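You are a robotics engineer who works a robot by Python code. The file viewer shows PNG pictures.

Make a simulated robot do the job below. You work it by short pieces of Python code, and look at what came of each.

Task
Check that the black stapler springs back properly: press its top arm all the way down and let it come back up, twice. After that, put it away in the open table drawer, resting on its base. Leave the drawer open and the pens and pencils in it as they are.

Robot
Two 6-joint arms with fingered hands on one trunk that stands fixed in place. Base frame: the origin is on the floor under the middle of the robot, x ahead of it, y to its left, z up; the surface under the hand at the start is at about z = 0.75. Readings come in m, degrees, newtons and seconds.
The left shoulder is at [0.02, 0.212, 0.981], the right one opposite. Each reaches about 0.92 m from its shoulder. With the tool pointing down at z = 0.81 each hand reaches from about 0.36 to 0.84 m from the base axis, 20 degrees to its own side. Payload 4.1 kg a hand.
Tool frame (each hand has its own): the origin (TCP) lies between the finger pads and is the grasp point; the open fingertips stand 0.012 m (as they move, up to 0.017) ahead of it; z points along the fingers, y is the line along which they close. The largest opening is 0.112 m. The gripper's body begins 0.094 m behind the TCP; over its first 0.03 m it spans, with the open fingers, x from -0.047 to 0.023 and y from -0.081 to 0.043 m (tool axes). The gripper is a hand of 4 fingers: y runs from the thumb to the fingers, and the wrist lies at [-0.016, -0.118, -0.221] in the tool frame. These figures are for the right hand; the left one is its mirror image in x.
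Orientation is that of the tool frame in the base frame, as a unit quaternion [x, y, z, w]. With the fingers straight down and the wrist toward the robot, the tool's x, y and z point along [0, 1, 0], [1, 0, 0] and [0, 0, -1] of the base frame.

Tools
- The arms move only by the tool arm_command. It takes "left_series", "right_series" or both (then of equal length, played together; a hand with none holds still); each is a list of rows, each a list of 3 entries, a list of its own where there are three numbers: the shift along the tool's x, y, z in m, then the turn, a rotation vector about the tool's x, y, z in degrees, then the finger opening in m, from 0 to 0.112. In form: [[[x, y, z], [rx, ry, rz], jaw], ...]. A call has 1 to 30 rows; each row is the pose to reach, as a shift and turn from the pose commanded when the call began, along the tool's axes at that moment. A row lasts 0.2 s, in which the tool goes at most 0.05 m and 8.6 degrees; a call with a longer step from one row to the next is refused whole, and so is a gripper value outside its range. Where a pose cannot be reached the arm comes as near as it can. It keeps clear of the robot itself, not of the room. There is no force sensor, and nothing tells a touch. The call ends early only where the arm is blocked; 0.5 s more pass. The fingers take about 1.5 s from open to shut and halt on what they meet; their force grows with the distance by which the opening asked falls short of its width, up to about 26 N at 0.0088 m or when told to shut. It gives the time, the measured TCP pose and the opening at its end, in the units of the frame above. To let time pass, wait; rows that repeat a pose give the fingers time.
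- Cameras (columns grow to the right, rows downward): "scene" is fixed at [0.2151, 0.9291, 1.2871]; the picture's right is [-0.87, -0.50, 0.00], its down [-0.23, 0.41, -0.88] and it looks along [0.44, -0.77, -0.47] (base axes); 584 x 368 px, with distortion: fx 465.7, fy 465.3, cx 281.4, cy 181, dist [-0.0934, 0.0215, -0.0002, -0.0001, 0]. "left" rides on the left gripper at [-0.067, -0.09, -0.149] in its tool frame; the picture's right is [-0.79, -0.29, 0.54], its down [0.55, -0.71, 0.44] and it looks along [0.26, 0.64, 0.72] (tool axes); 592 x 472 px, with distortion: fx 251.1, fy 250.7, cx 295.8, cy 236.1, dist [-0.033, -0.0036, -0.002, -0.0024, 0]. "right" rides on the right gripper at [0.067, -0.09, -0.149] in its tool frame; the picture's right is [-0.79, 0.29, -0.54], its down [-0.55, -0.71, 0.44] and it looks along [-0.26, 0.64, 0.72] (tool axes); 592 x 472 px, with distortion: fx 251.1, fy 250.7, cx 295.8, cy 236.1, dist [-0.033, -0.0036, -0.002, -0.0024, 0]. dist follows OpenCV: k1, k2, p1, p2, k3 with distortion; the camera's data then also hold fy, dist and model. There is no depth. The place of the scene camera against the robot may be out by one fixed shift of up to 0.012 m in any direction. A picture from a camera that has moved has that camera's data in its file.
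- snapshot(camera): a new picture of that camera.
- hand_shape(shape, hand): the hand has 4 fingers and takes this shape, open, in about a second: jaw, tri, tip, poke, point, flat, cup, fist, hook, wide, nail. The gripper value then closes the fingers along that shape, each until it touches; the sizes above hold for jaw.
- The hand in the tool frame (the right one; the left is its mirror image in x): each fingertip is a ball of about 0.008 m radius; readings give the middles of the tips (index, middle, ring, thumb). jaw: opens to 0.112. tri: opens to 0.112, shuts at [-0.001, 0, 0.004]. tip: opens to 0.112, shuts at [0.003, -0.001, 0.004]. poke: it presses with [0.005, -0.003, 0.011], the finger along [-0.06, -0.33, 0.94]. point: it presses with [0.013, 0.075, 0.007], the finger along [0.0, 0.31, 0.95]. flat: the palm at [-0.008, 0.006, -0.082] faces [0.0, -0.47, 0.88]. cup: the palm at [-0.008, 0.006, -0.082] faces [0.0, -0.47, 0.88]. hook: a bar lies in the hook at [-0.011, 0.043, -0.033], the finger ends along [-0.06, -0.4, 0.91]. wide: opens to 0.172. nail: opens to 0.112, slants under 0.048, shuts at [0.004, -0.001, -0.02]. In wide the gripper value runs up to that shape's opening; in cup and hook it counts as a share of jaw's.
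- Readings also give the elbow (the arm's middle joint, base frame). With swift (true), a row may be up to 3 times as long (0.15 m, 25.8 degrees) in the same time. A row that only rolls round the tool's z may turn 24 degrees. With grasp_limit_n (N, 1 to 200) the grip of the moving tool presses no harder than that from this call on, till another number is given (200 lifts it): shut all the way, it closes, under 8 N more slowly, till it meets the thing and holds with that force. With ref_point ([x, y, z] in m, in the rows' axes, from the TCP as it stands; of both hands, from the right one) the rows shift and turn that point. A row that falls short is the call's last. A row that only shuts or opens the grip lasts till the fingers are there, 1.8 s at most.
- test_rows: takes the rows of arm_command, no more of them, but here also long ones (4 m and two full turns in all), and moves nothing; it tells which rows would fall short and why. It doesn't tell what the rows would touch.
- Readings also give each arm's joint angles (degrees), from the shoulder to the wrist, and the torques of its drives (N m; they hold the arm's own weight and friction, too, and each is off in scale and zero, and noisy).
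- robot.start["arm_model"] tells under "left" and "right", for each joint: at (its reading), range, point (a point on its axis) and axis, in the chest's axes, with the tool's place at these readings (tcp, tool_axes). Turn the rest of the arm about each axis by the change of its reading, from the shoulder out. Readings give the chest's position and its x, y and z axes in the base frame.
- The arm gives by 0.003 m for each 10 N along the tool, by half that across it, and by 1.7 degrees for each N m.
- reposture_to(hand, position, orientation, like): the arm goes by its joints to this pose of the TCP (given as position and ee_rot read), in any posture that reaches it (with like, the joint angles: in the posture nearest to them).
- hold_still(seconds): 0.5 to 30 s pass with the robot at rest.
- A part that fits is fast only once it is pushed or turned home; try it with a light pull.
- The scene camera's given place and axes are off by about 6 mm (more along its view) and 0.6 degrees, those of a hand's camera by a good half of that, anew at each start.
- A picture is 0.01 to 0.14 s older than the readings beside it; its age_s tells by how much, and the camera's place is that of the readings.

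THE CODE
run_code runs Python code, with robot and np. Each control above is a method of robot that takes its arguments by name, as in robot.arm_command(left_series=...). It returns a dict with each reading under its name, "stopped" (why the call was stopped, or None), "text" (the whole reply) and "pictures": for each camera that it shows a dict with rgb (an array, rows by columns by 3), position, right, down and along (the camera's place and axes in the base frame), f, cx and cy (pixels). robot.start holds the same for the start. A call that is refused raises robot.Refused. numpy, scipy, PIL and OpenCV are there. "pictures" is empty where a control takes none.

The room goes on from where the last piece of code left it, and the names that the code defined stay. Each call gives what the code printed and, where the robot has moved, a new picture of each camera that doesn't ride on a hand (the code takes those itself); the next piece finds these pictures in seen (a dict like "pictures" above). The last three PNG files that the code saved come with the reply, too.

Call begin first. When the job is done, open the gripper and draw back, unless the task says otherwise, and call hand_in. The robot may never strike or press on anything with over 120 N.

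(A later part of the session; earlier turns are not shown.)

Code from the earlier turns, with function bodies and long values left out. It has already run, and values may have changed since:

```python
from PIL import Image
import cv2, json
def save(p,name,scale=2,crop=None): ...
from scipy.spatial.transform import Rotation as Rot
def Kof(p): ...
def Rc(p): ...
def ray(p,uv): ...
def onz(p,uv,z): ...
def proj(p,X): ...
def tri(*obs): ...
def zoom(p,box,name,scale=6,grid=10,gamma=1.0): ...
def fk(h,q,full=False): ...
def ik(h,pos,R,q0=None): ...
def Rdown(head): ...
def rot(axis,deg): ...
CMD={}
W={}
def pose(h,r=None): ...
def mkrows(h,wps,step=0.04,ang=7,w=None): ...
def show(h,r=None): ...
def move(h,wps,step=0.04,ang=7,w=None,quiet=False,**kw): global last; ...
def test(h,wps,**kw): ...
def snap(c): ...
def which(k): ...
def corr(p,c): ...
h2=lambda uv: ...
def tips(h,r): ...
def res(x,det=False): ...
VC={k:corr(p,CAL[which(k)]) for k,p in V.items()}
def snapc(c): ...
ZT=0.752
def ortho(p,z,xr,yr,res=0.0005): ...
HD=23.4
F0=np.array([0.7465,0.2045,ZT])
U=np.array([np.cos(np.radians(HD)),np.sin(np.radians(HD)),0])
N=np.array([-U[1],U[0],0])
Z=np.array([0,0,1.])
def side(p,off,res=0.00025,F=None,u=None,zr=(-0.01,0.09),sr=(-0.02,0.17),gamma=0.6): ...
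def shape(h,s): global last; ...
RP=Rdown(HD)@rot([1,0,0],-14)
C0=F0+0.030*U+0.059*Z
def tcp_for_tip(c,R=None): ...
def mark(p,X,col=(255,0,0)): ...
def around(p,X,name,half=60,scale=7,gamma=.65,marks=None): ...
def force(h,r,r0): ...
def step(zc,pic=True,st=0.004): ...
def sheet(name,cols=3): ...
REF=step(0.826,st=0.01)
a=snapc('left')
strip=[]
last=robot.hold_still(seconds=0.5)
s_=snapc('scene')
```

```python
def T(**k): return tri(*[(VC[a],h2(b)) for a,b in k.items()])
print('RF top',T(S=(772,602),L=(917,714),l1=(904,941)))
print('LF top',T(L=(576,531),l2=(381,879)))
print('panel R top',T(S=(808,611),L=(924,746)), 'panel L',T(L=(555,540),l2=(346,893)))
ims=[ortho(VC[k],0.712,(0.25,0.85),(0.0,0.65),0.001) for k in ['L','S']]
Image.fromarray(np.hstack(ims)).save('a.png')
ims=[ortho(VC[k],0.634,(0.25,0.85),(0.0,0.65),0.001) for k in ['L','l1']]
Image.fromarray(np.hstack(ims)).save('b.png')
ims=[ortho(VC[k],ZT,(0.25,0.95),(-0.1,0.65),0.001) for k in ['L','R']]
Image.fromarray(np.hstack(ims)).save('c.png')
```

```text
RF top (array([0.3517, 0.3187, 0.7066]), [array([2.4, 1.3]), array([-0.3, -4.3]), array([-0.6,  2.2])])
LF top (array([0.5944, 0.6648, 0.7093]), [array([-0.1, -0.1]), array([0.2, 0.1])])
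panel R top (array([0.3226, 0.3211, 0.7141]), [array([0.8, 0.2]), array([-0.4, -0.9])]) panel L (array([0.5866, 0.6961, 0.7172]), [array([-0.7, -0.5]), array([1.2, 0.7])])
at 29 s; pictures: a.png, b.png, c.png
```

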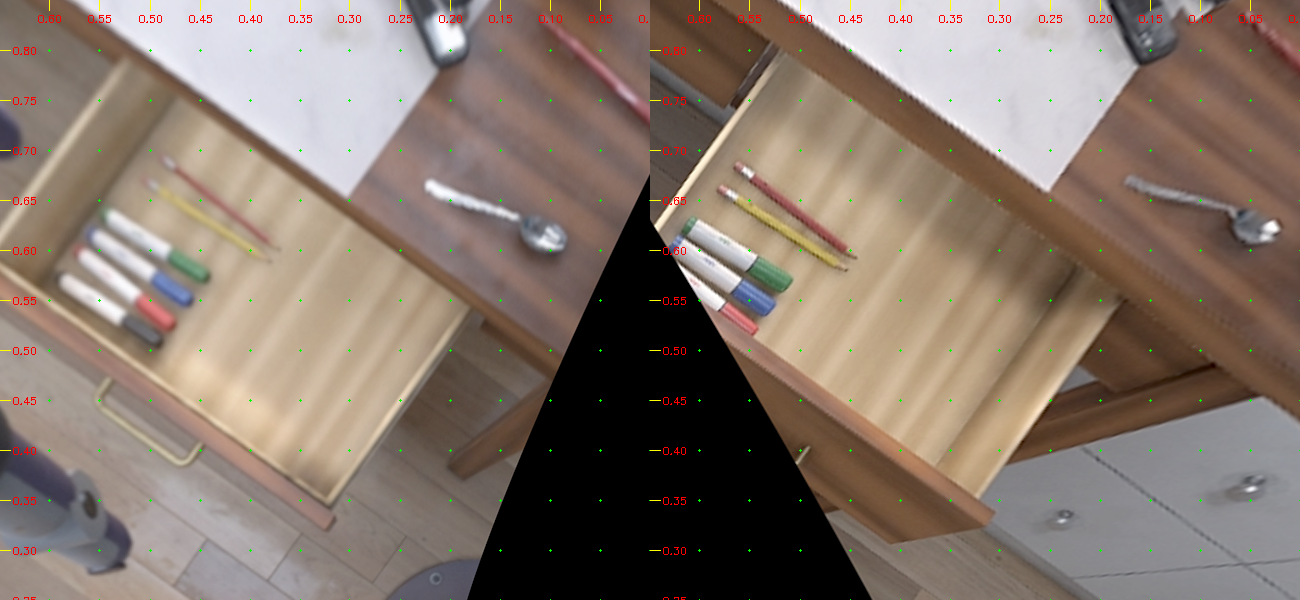

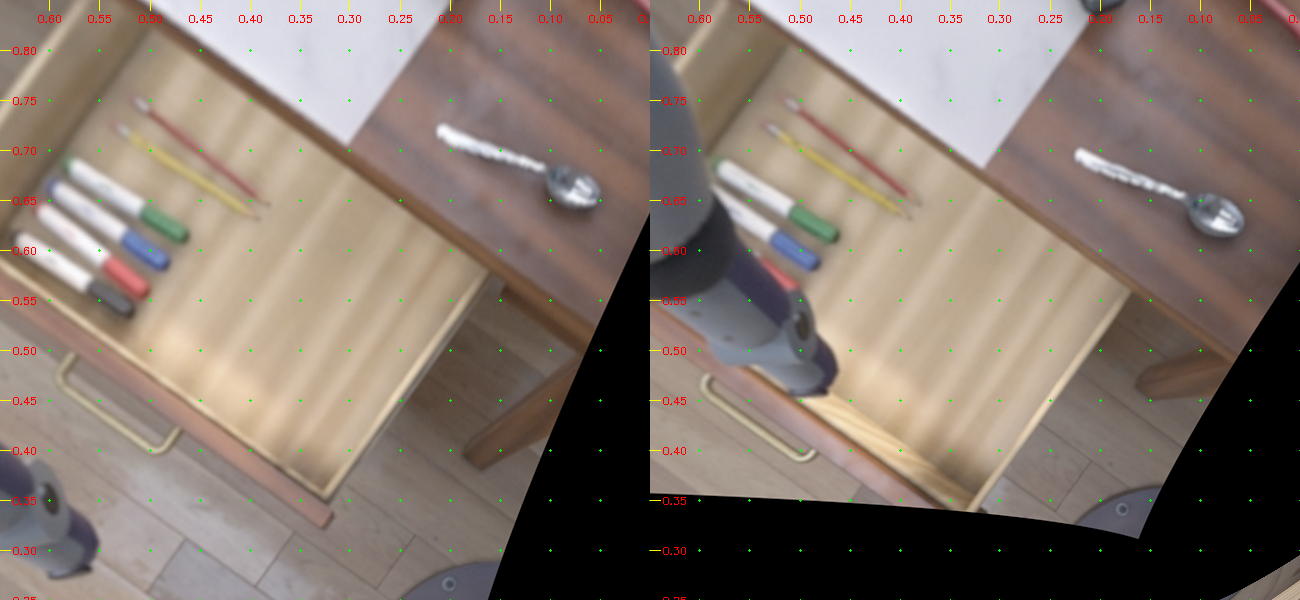

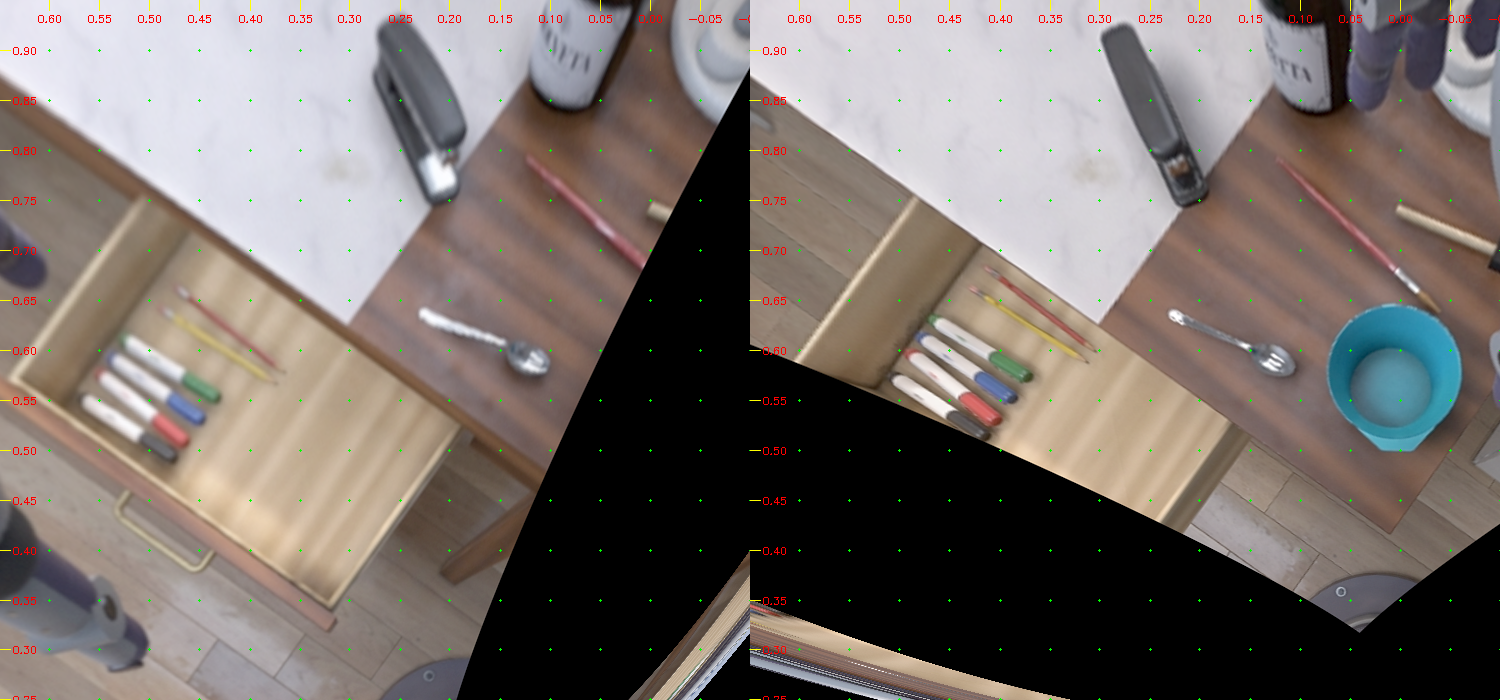

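```python
DA=np.array([0.574,0.819,0]);DB=np.array([0.819,-0.574,0]);D0=np.array([0.355,0.322,0.632])
def RG(theta,lean,roll=0): return Rdown(theta-90)@rot([1,0,0],-roll)@rot([0,1,0],lean)
seeds=[[10,65,0,40,20,40,-100],[10,65,0,40,-157,-37,70],[0,60,0,60,-60,30,60]]
for s_ in [0.06,0.075]:
  G=F0+s_*U+0.036*Z
  for lean in [10,15,20,25,30]:
    print(s_,lean,[ik('left',G,RG(HD,lean),q) for q in seeds[:2]])
PL=D0+0.12*DA+0.11*DB+0.036*Z
print(PL)
for th in [25,40,55]:
  for lean in [20,25]:
    print(th,lean,[ik('left',PL,RG(th,lean),q) for q in [[10,40,0,110,20,40,-100],[10,40,0,110,-157,-37,70]]])
```

```text
0.06 10 [(array([  2.4,  80. ,   0. ,  10.1,  12.6,  59.9, -79.8]), 41.6), (array([  13.1,   79.7,    0. ,   17.7, -159.7,  -56.6,   85.4]), 38.6)]
0.06 15 [(array([  2.1,  80.3,   0. ,  10.2,  11.9,  58.2, -82. ]), 30.0), (array([  12.8,   79.9,    0. ,   17.6, -160.1,  -54.9,   83.1]), 27.1)]
0.06 20 [(array([  1.9,  80.5,   0. ,  10.3,  11.4,  56.3, -84.3]), 18.4), (array([  12.5,   80.1,    0. ,   17.6, -160.4,  -53.1,   80.8]), 15.5)]
0.06 25 [(array([  1.7,  80.8,   0. ,  10.3,  11.1,  54.5, -86.7]), 6.9), (array([  12.3,   80.4,    0. ,   17.6, -160.6,  -51.2,   78.3]), 4.0)]
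0.06 30 [(array([  1.6,  74.1,   0. ,  26.7,  12.8,  42.4, -92. ]), 0.0), (array([  11.9,   71.4,    0. ,   41. , -153.4,  -34.7,   66.7]), 0.0)]
0.075 10 [(array([  2.6,  80.2,   0. ,  10. ,  12.5,  57.9, -80.3]), 51.0), (array([  13.4,   79.9,    0. ,   18. , -158.8,  -54.4,   84.3]), 47.9)]
0.075 15 [(array([  2.4,  80.5,   0. ,  10.2,  11.9,  56.1, -82.6]), 39.5), (array([  13.1,   80.1,    0. ,   17.9, -159.2,  -52.7,   81.9]), 36.4)]
0.075 20 [(array([  2.2,  80.7,   0. ,  10.3,  11.5,  54.2, -84.9]), 28.0), (array([  12.8,   80.3,    0. ,   17.9, -159.3,  -50.8,   79.5]), 24.9)]
0.075 25 [(array([  2. ,  81. ,   0. ,  10.3,  11.2,  52.3, -87.3]), 16.5), (array([  12.6,   80.6,    0. ,   17.9, -159.3,  -48.9,   76.9]), 13.4)]
0.075 30 [(array([  1.9,  81.4,   0. ,  10.3,  11.2,  50.3, -90. ]), 5.1), (array([  12.4,   80.9,    0. ,   18. , -159.1,  -46.9,   74.1]), 2.0)]
[0.51397 0.35714 0.668  ]
25 20 [(array([  28.4,   48.7,    0. ,   94. ,   59. ,   25.4, -157.5]), 0.0), (array([ 30. ,  46.4,   0. , 118.3, -71.7, -23.4, -32.6]), 0.0)]
25 25 [(array([  30. ,   48.4,    0. ,   96.1,   69.6,   24.6, -172. ]), 2.8), (array([ 28.7,  46.4,   0. , 121. , -58. , -26.9, -47.9]), 0.0)]
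40 20 [(array([  29.7,   47.7,    0. ,   98.5,   84.3,   17.8, -172. ]), 2.1), (array([ 23.8,  46.2,   0. , 120.7, -35.9, -25.3, -49.6]), 0.0)]
40 25 [(array([  29.1,   47.5,    0. ,   98.1,   82.9,   17. , -172. ]), 17.1), (array([ 22.7,  46.7,   0. , 122.7, -27.1, -30.6, -60.1]), 0.0)]
55 20 [(array([ 18.7,  47.1,   0. , 120.2,  -8.5, -29.1, -58.8]), 0.0), (array([  25.9,   47.4,    0. ,  114.6, -164. ,   18.5,   92.8]), 53.3)]
55 25 [(array([ 17.4,  48.1,   0. , 122. ,  -3. , -35.4, -65.7]), 0.0), (array([  24.7,   48.1,    0. ,  118.1, -164. ,   27.2,   92.2]), 53.7)]
at 29 s; pictures: none, as the robot has not moved
```

```python
move('left',[((0.66,0.30,0.96),RP)],step=0.03)
r=shape('left','tri'); W['left']=0.112
LEAN=31
G=F0+0.060*U+0.041*Z; Rg=RG(HD,LEAN)
pre=G-0.11*Rg[:,2]
A=np.array([0.66,0.30,0.96])
q=[10,60,0,80,-130,-30,50]
def path_q(wps,q,n=4):
    for (p0,R0),(p1,R1) in zip(wps[:-1],wps[1:]):
        for t in np.linspace(0,1,n+1):
            p=p0+(p1-p0)*t; R=R0@Rot.from_rotvec(Rot.from_matrix(R0.T@R1).as_rotvec()*t).as_matrix()
            q,e=ik('left',p,R,q); print(p.round(3),q,e)
        print()
Rp=RG(50,LEAN)
path_q([(A,Rg),(pre,Rg),(G,Rg),(G+[-0.03,0,0.03],Rg),(np.array([0.68,0.32,0.83]),RG(40,LEAN)),(PL+[0,0,0.17],Rp),(PL,Rp)],q,3)
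```

```text
left t 30.6 pos [0.6596 0.3002 0.9608] err mm [-0.4  0.2  0.8] rot err [-0.1 -0.4 -0.2] w 0.0003 stopped None 
   q [0.0, 29.5, 0.0, 106.9, -110.4, 32.4, 111.6] tau [-6.11, -17.43, -0.25, -7.0, -0.66, 0.48, 0.02]
tri 0.1066 [[-0.0118, 0.0614, 0.0041], [0.0112, 0.0601, 0.0057], [0.0272, -0.0211, -0.0446], [-0.0009, -0.0598, 0.0028]]
[0.66 0.3  0.96] [  15.5   31.7    0.    88.4 -143.4  -29.1   52.7] 0.0
[0.69  0.269 0.936] [  12.4   37.6    0.    84.3 -143.8  -26.2   55. ] 0.0
[0.72  0.237 0.912] [   9.8   44.     0.    78.2 -145.9  -24.6   58.8] 0.0
[0.75  0.206 0.887] [   7.5   51.2    0.    69.5 -150.1  -24.9   64.7] 0.0

[0.75  0.206 0.887] [   7.5   51.2    0.    69.5 -150.1  -24.9   64.7] 0.0
[0.767 0.213 0.856] [   8.9   56.4    0.    63.9 -148.9  -25.8   62.7] 0.0
[0.784 0.221 0.824] [  10.3   62.4    0.    56.1 -149.4  -28.    62.4] 0.0
[0.802 0.228 0.793] [  11.7   69.9    0.    44.4 -151.8  -32.3   64.5] 0.0

[0.802 0.228 0.793] [  11.7   69.9    0.    44.4 -151.8  -32.3   64.5] 0.0
[0.792 0.228 0.803] [  11.4   65.9    0.    52.  -149.   -29.    61.3] 0.0
[0.782 0.228 0.813] [  11.1   62.5    0.    58.2 -146.4  -26.6   58.6] 0.0
[0.772 0.228 0.823] [  10.9   59.4    0.    63.5 -144.   -24.6   56.1] 0.0

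[0.772 0.228 0.823] [  10.9   59.4    0.    63.5 -144.   -24.6   56.1] 0.0
[0.741 0.259 0.825] [  11.3   51.8    0.    81.2 -122.2  -13.6   36.6] 0.0
[0.711 0.289 0.828] [  8.3  46.    0.   93.3 -74.9  -6.6  -5.1] 0.0
[0.68 0.32 0.83] [  6.4  42.1   0.   95.8 -32.3  -3.1 -42.3] 0.0

[0.68 0.32 0.83] [  6.4  42.1   0.   95.8 -32.3  -3.1 -42.3] 0.0
[0.625 0.332 0.833] [  6.5  36.1   0.   99.6  13.   -1.6 -85.4] 0.2
[0.569 0.345 0.835] [  7.6  29.7   0.  112.8  10.9  -9.6 -81.6] 0.0
[0.514 0.357 0.838] [  9.1  23.7   0.  124.2  10.3 -16.3 -79.5] 0.0

[0.514 0.357 0.838] [  9.1  23.7   0.  124.2  10.3 -16.3 -79.5] 0.0
[0.514 0.357 0.781] [ 12.   31.7   0.  127.1   1.5 -27.  -73. ] 0.0
[0.514 0.357 0.725] [ 15.   40.3   0.  127.1  -2.6 -35.5 -71.5] 0.0
[0.514 0.357 0.668] [ 17.9  49.    0.  124.9  -5.5 -42.1 -71.5] 0.0
at 31 s; pictures: scene
```

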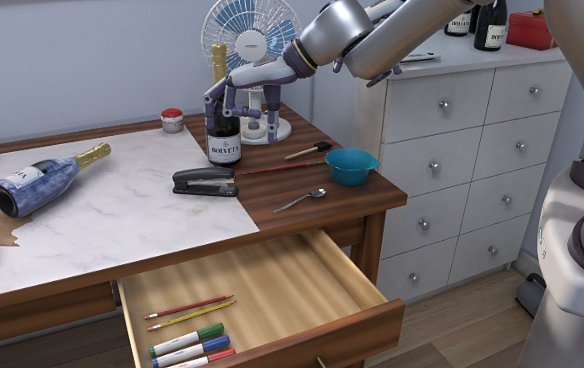

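```python
qa=np.array(last['left_joint angles']); qb=np.array([15.5,31.7,0,88.4,-143.4,-29.1,52.7])
for t in np.linspace(0,1,5): print(fk('left',qa+(qb-qa)*t)[0].round(3))
r=robot.reposture_to(hand='left',position=A.tolist(),orientation=Rot.from_matrix(Rg).as_quat().tolist(),like=qb.tolist()); last=r
CMD['left']=(A.copy(),Rg.copy()); show('left'); print(r['left_fingertips'])
a=snapc('left'); save(a,'a.png')
```

```text
[0.66  0.3   0.961]
[0.679 0.29  0.967]
[0.684 0.286 0.97 ]
[0.678 0.29  0.967]
[0.66  0.301 0.96 ]
left t 33.5 pos [0.6608 0.2989 0.96  ] err mm [ 0.8 -1.1  0. ] rot err [-0.2 -0.2  0.2] w 0.1073 stopped None 
   q [15.4, 31.6, 0.0, 88.7, -142.7, -28.8, 52.3] tau [-5.75, -19.14, -0.37, -7.12, 0.84, 0.1, 0.11]
[[-0.0117, 0.0628, 0.0038], [0.0106, 0.0633, 0.0042], [0.0272, -0.0211, -0.0446], [0.0005, -0.0635, 0.0018]]
at 33 s; pictures: scene, a.png
```

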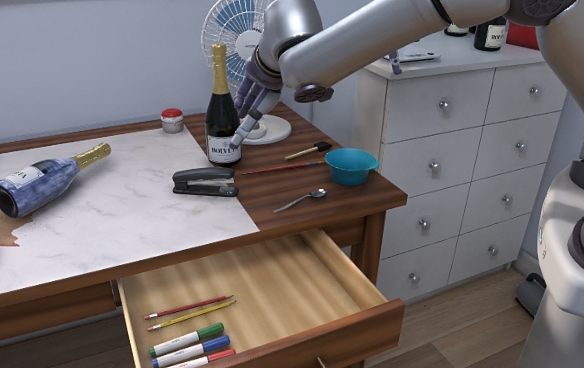

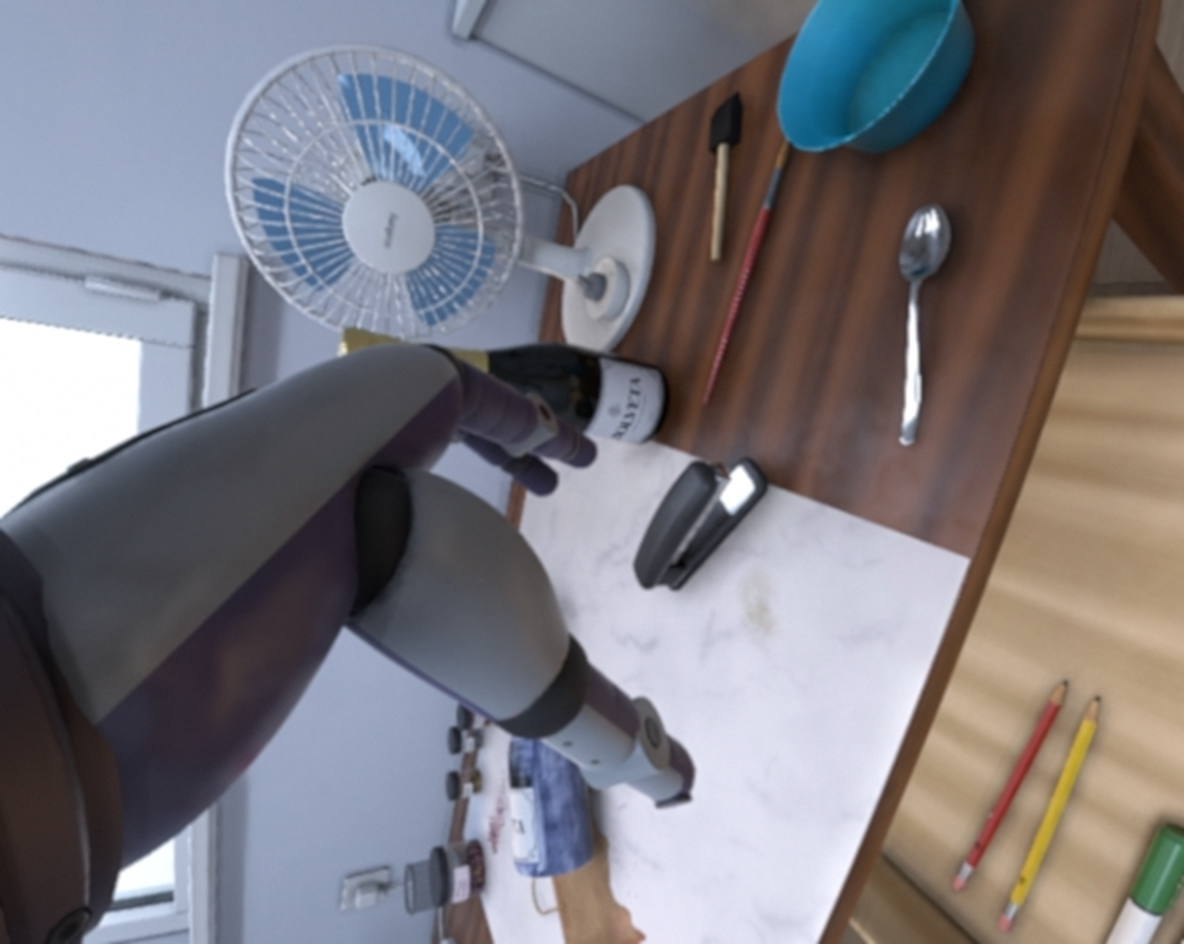

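```python
def grip(h,w,n=2,**kw):
    global last
    r=robot.arm_command(**{h+'_series':[[[0,0,0],[0,0,0],float(w)]]*n},**kw); last=r; W[h]=w
    print('w',r[h+'_width'],r[h+'_fingertips'],r['stopped']); return r
def stap_coords(X): 
    d=np.atleast_2d(X)-F0; return (np.c_[d@U,d@N,d[:,2]]*1000).round(1)
r=grip('left',0.028,3)
TP=np.array(r['left_fingertips']); print(stap_coords(G+TP@Rg.T))
r=grip('left',0.07,3)
move('left',[(pre,Rg)],step=0.03)
move('left',[(G-0.05*Rg[:,2],Rg)],step=0.015)
print(stap_coords(tips('left',last)))
a=snapc('left'); b=snapc('scene'); c=snapc('right')
box=np.array([F0+s_*U+n*N+z*Z for s_ in np.linspace(0,0.145,15) for n in (-.0175,.0175) for z in (0,)])
around(a,G,'a.png',130,3.5,marks=box);around(b,G,'b.png',60,7,marks=box);around(c,G,'c.png',60,7,marks=box)
```

```text
w 0.0261 [[-0.0078, 0.0202, 0.0044], [0.0111, 0.0224, 0.0052], [0.0267, -0.0226, -0.045], [-0.0002, -0.0221, 0.0028]] None
[[ 55.6 -20.2  33.2]
 [ 72.2 -22.4  42.3]
 [ 59.7  22.6  93.3]
 [ 61.3  22.1  38.5]]
w 0.0683 [[-0.0097, 0.0432, 0.005], [0.0109, 0.043, 0.0049], [0.0267, -0.0226, -0.045], [-0.0005, -0.0432, 0.0033]] None
left t 38.9 pos [0.75   0.2051 0.8864] err mm [ 0.4 -0.7 -0.9] rot err [-0.1 -0.1  0.3] w 0.0683 stopped None 
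   q [7.4, 51.2, 0.0, 69.8, -149.6, -24.4, 64.5] tau [-7.57, -24.17, -0.25, -7.19, 0.93, 0.37, 0.06]
left t 40.1 pos [0.777  0.2195 0.8362] err mm [-0.9  1.4  0.3] rot err [-0.1 -0.2  0. ] w 0.0683 stopped None 
   q [9.8, 59.9, 0.0, 59.8, -148.2, -26.5, 61.6] tau [-7.31, -24.47, -0.18, -6.43, 0.97, 0.33, 0.04]
[[ 28.3 -41.6  75. ]
 [ 45.8 -41.3  85.8]
 [ 33.5  24.4 136.5]
 [ 35.2  44.8  81. ]]
at 40 s; pictures: scene, a.png, b.png, c.png
```

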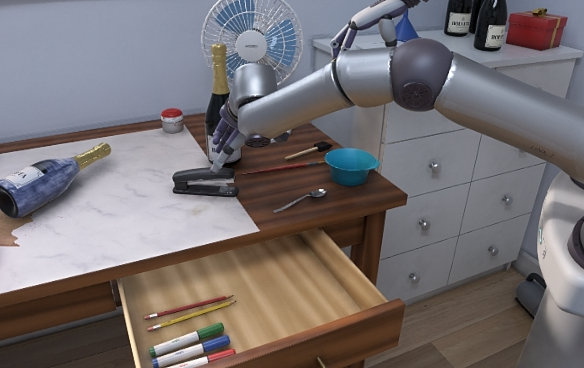

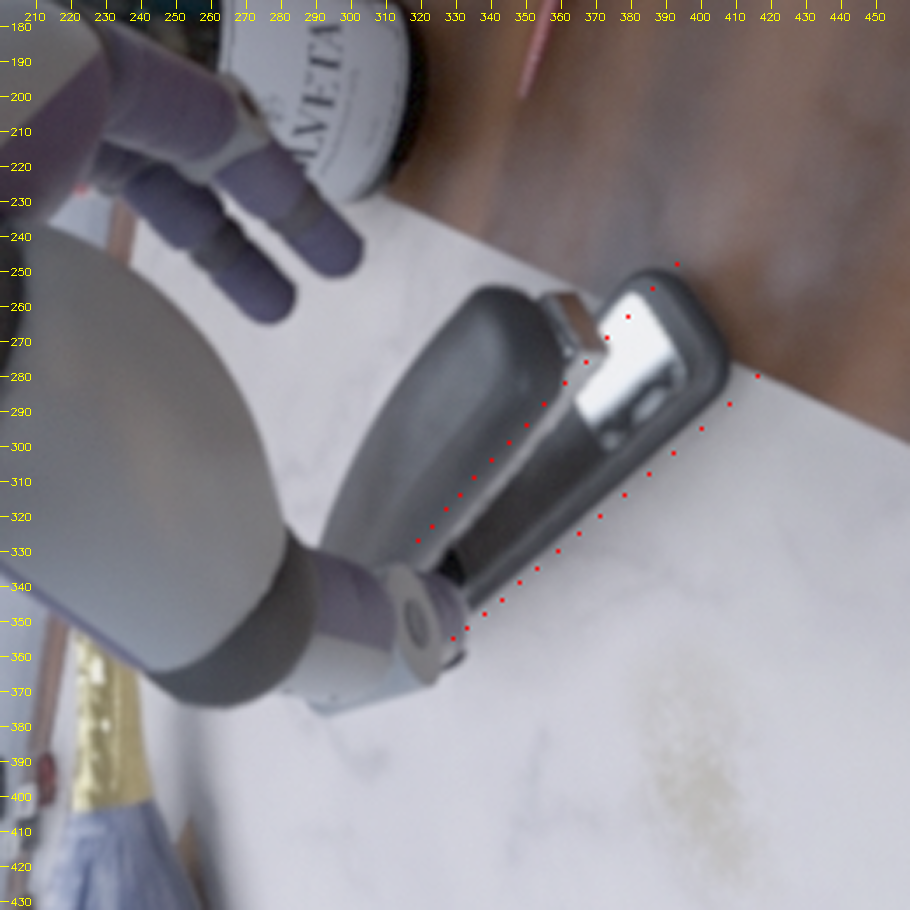

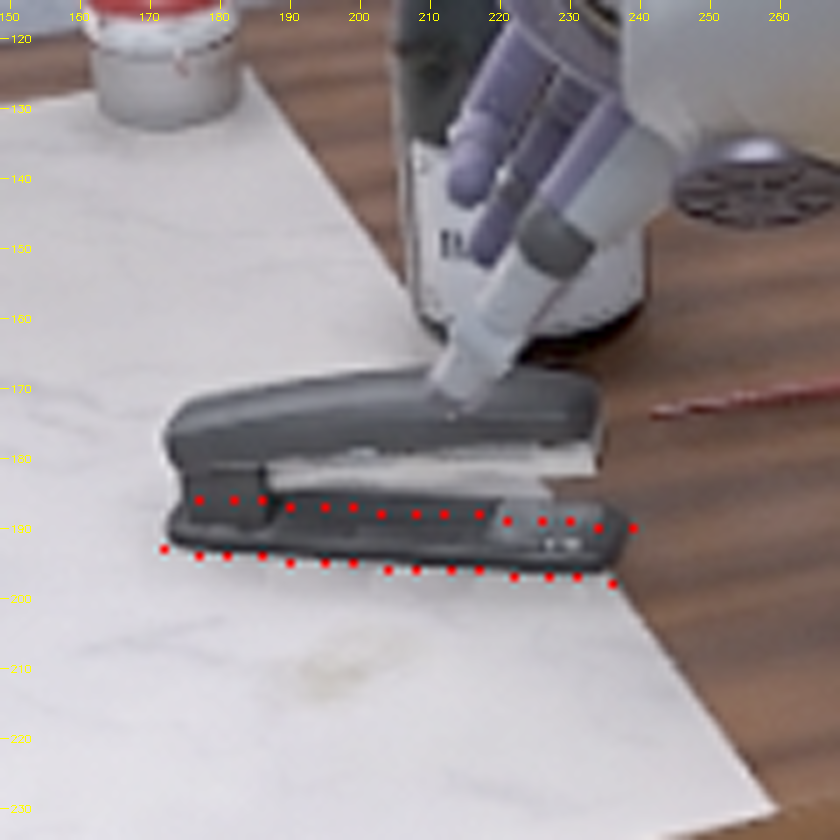

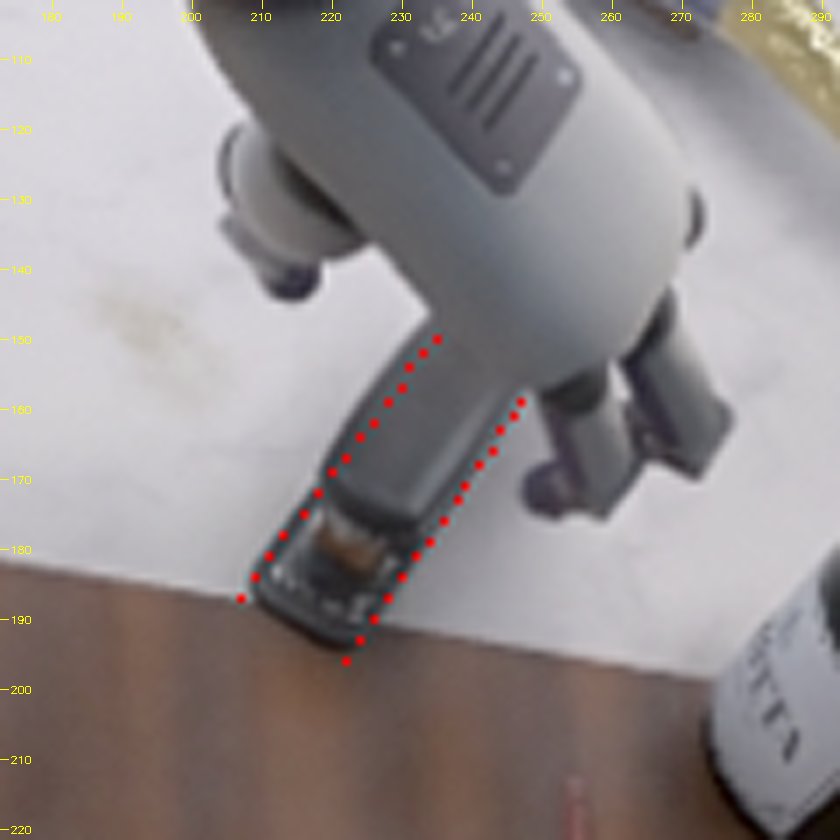

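```python
G=F0+0.065*U+0.041*Z
print(ik('left',G,Rg,last['left_joint angles']))
move('left',[(G,Rg)],step=0.012)
print(stap_coords(tips('left',last)))
a=snapc('left'); b=snapc('scene'); c=snapc('right')
around(a,G,'a.png',130,3.5);around(b,G,'b.png',60,7);around(c,G,'c.png',60,7)
```

```text
(array([  11.8,   71.8,    0. ,   39.5, -153.7,  -35. ,   66.7]), 0.0)
left t 41.7 pos [0.8058 0.2285 0.7931] err mm [-0.4 -1.8  0.1] rot err [-0.1 -0.2  0. ] w 0.0683 stopped None 
   q [11.8, 71.4, 0.0, 40.4, -153.0, -34.3, 66.2] tau [-7.89, -25.98, -0.32, -7.37, 1.05, 0.24, 0.09]
[[ 58.3 -44.8  31.9]
 [ 75.8 -44.5  42.7]
 [ 63.5  21.2  93.4]
 [ 65.2  41.7  37.9]]
at 42 s; pictures: scene, a.png, b.png, c.png
```

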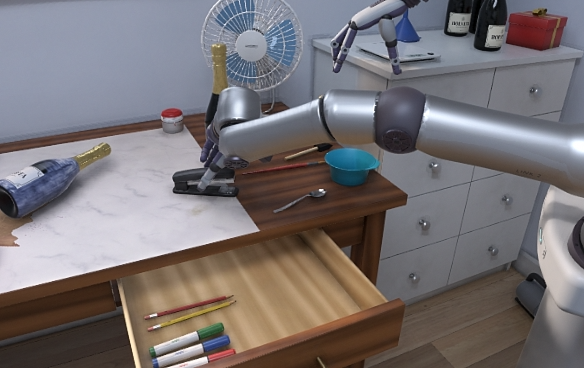

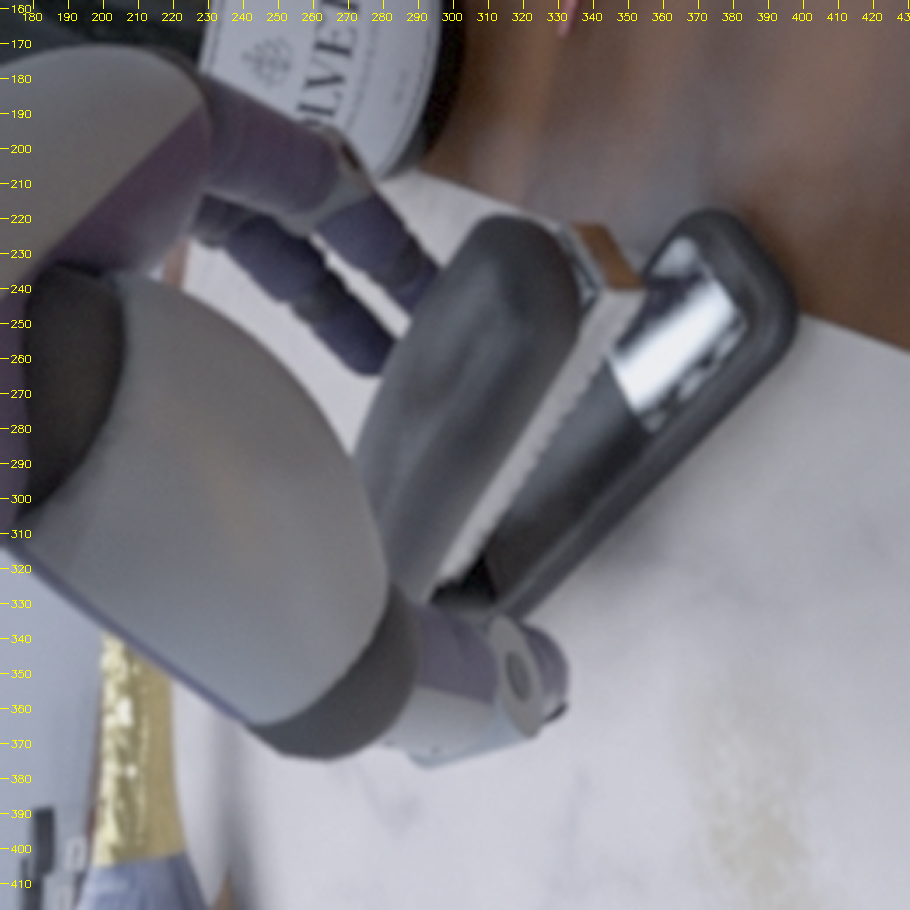

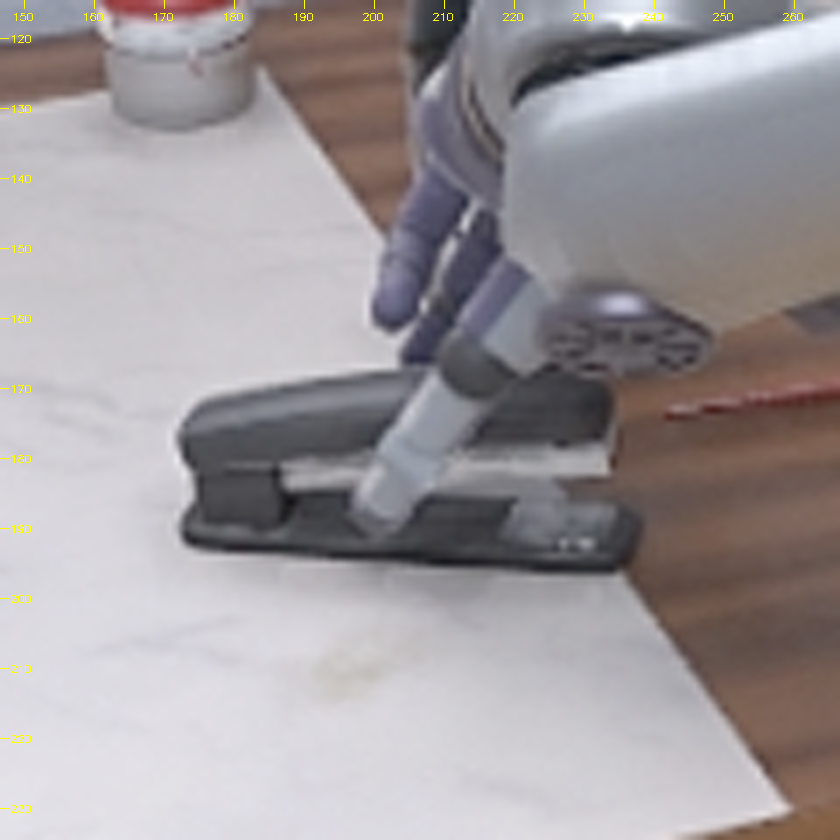

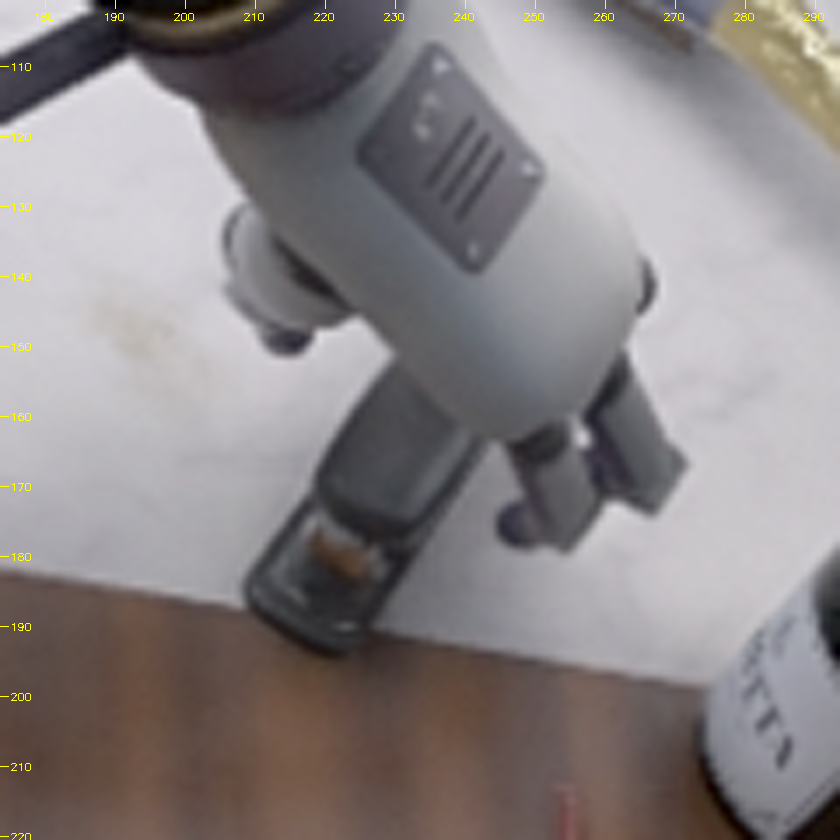

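```python
G=G+0.003*Z+0.001*N
move('left',[(G,Rg)],step=0.012)
grip('left',0.045,3)
r=grip('left',0.0,4,grasp_limit_n=8)
last=robot.hold_still(seconds=0.6); show('left'); print(last['left_fingertips'])
print(stap_coords(tips('left',last)))
a=snapc('left'); b=snapc('scene'); c=snapc('right')
around(a,G,'a.png',130,3.5,marks=box);around(b,G,'b.png',60,7,marks=box);around(c,G,'c.png',60,7,marks=box)
```

```text
left t 42.2 pos [0.8055 0.2305 0.7965] err mm [-0.3 -0.7  0.5] rot err [-0.1 -0.2  0. ] w 0.0683 stopped None 
   q [11.8, 70.9, 0.0, 41.1, -152.9, -34.2, 66.0] tau [-8.17, -26.16, -0.31, -6.9, 1.18, 0.35, 0.07]
w 0.0447 [[-0.0083, 0.03, 0.004], [0.0112, 0.0307, 0.0051], [0.027, -0.0208, -0.046], [0.0004, -0.0305, 0.0024]] None
w 0.0319 [[-0.0075, 0.0248, 0.0052], [0.0109, 0.0272, 0.0046], [0.0271, -0.0249, -0.0609], [-0.0001, -0.022, 0.0031]] None
left t 46.3 pos [0.8056 0.2305 0.7962] err mm [-0.2 -0.7  0.2] rot err [-0.1 -0.2  0. ] w 0.0319 stopped None 
   q [11.8, 71.0, 0.0, 41.0, -152.9, -34.2, 65.9] tau [-8.24, -27.36, -0.18, -7.66, 1.27, 0.55, 0.02]
[[-0.0075, 0.0248, 0.0052], [0.0109, 0.0272, 0.0046], [0.0267, -0.025, -0.0623], [-0.0001, -0.022, 0.0031]]
[[ 60.8 -24.4  35.9]
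 [ 76.3 -26.8  46. ]
 [ 55.2  25.6 111.3]
 [ 66.1  22.4  41.4]]
at 46 s; pictures: scene, a.png, b.png, c.png
```

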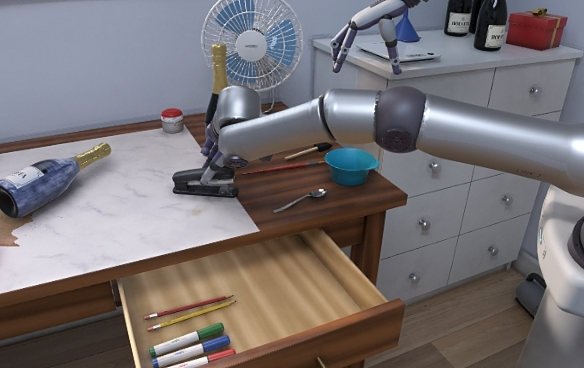

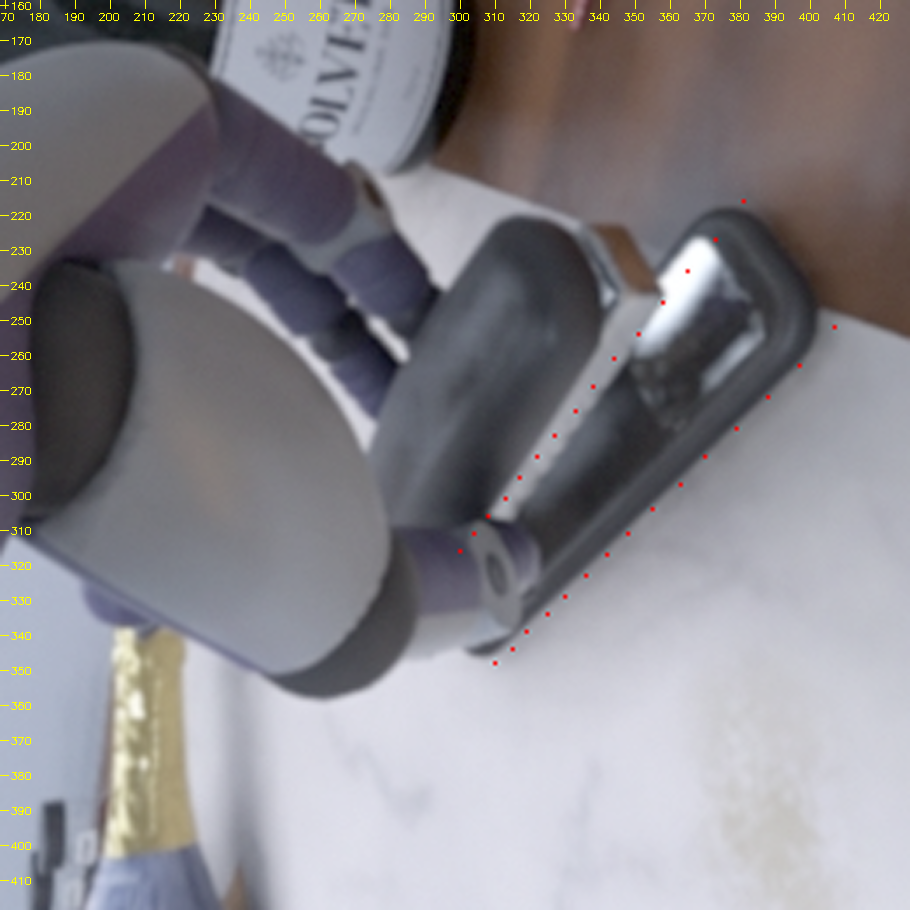

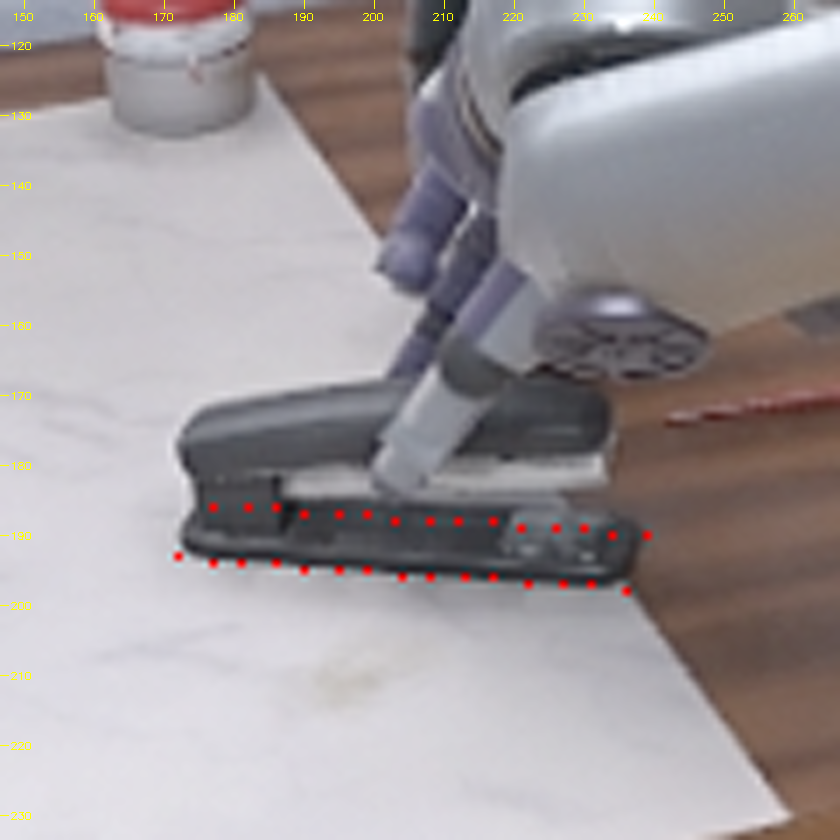

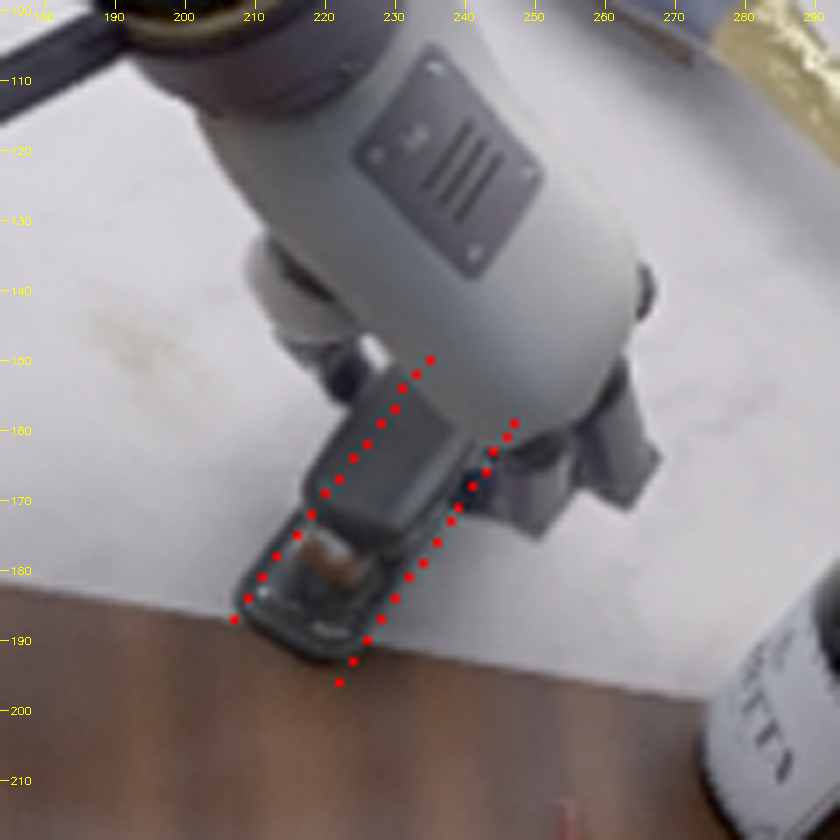

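```python
r=grip('left',0.0,4,grasp_limit_n=18)
a0=snapc('left')
move('left',[(G+0.012*Z-0.003*U,Rg)],step=0.004)
last=robot.hold_still(seconds=0.6); print(last['left_width'],last['left_fingertips'])
a=snapc('left'); b=snapc('scene'); c=snapc('right')
Image.fromarray(np.hstack([cv2.resize((((x['rgb'][190:380,250:430])/255.)**.65*255).astype(np.uint8),None,fx=4,fy=4,interpolation=cv2.INTER_CUBIC) for x in (a0,a)])).save('a.png')
bx=box+0.012*Z-0.003*U
around(b,G,'b.png',60,7,marks=bx);around(c,G,'c.png',60,7,marks=bx)
```

```text
w 0.0285 [[-0.0084, 0.0227, 0.0055], [0.0115, 0.0262, 0.0036], [0.0281, -0.0235, -0.0628], [-0.0001, -0.0214, 0.0026]] None
left t 48.5 pos [0.8035 0.2312 0.8086] err mm [0.5 1.2 0.6] rot err [-0.1 -0.2  0.1] w 0.0284 stopped None 
   q [11.5, 69.2, 0.0, 42.8, -153.3, -34.1, 66.6] tau [-8.74, -27.0, -0.23, -7.94, 1.25, 0.36, 0.1]
0.0284 [[-0.0083, 0.0208, 0.0047], [0.0115, 0.0262, 0.0036], [0.0281, -0.0235, -0.0628], [-0.0006, -0.02, 0.0031]]
at 49 s; pictures: scene, a.png, b.png, c.png
```

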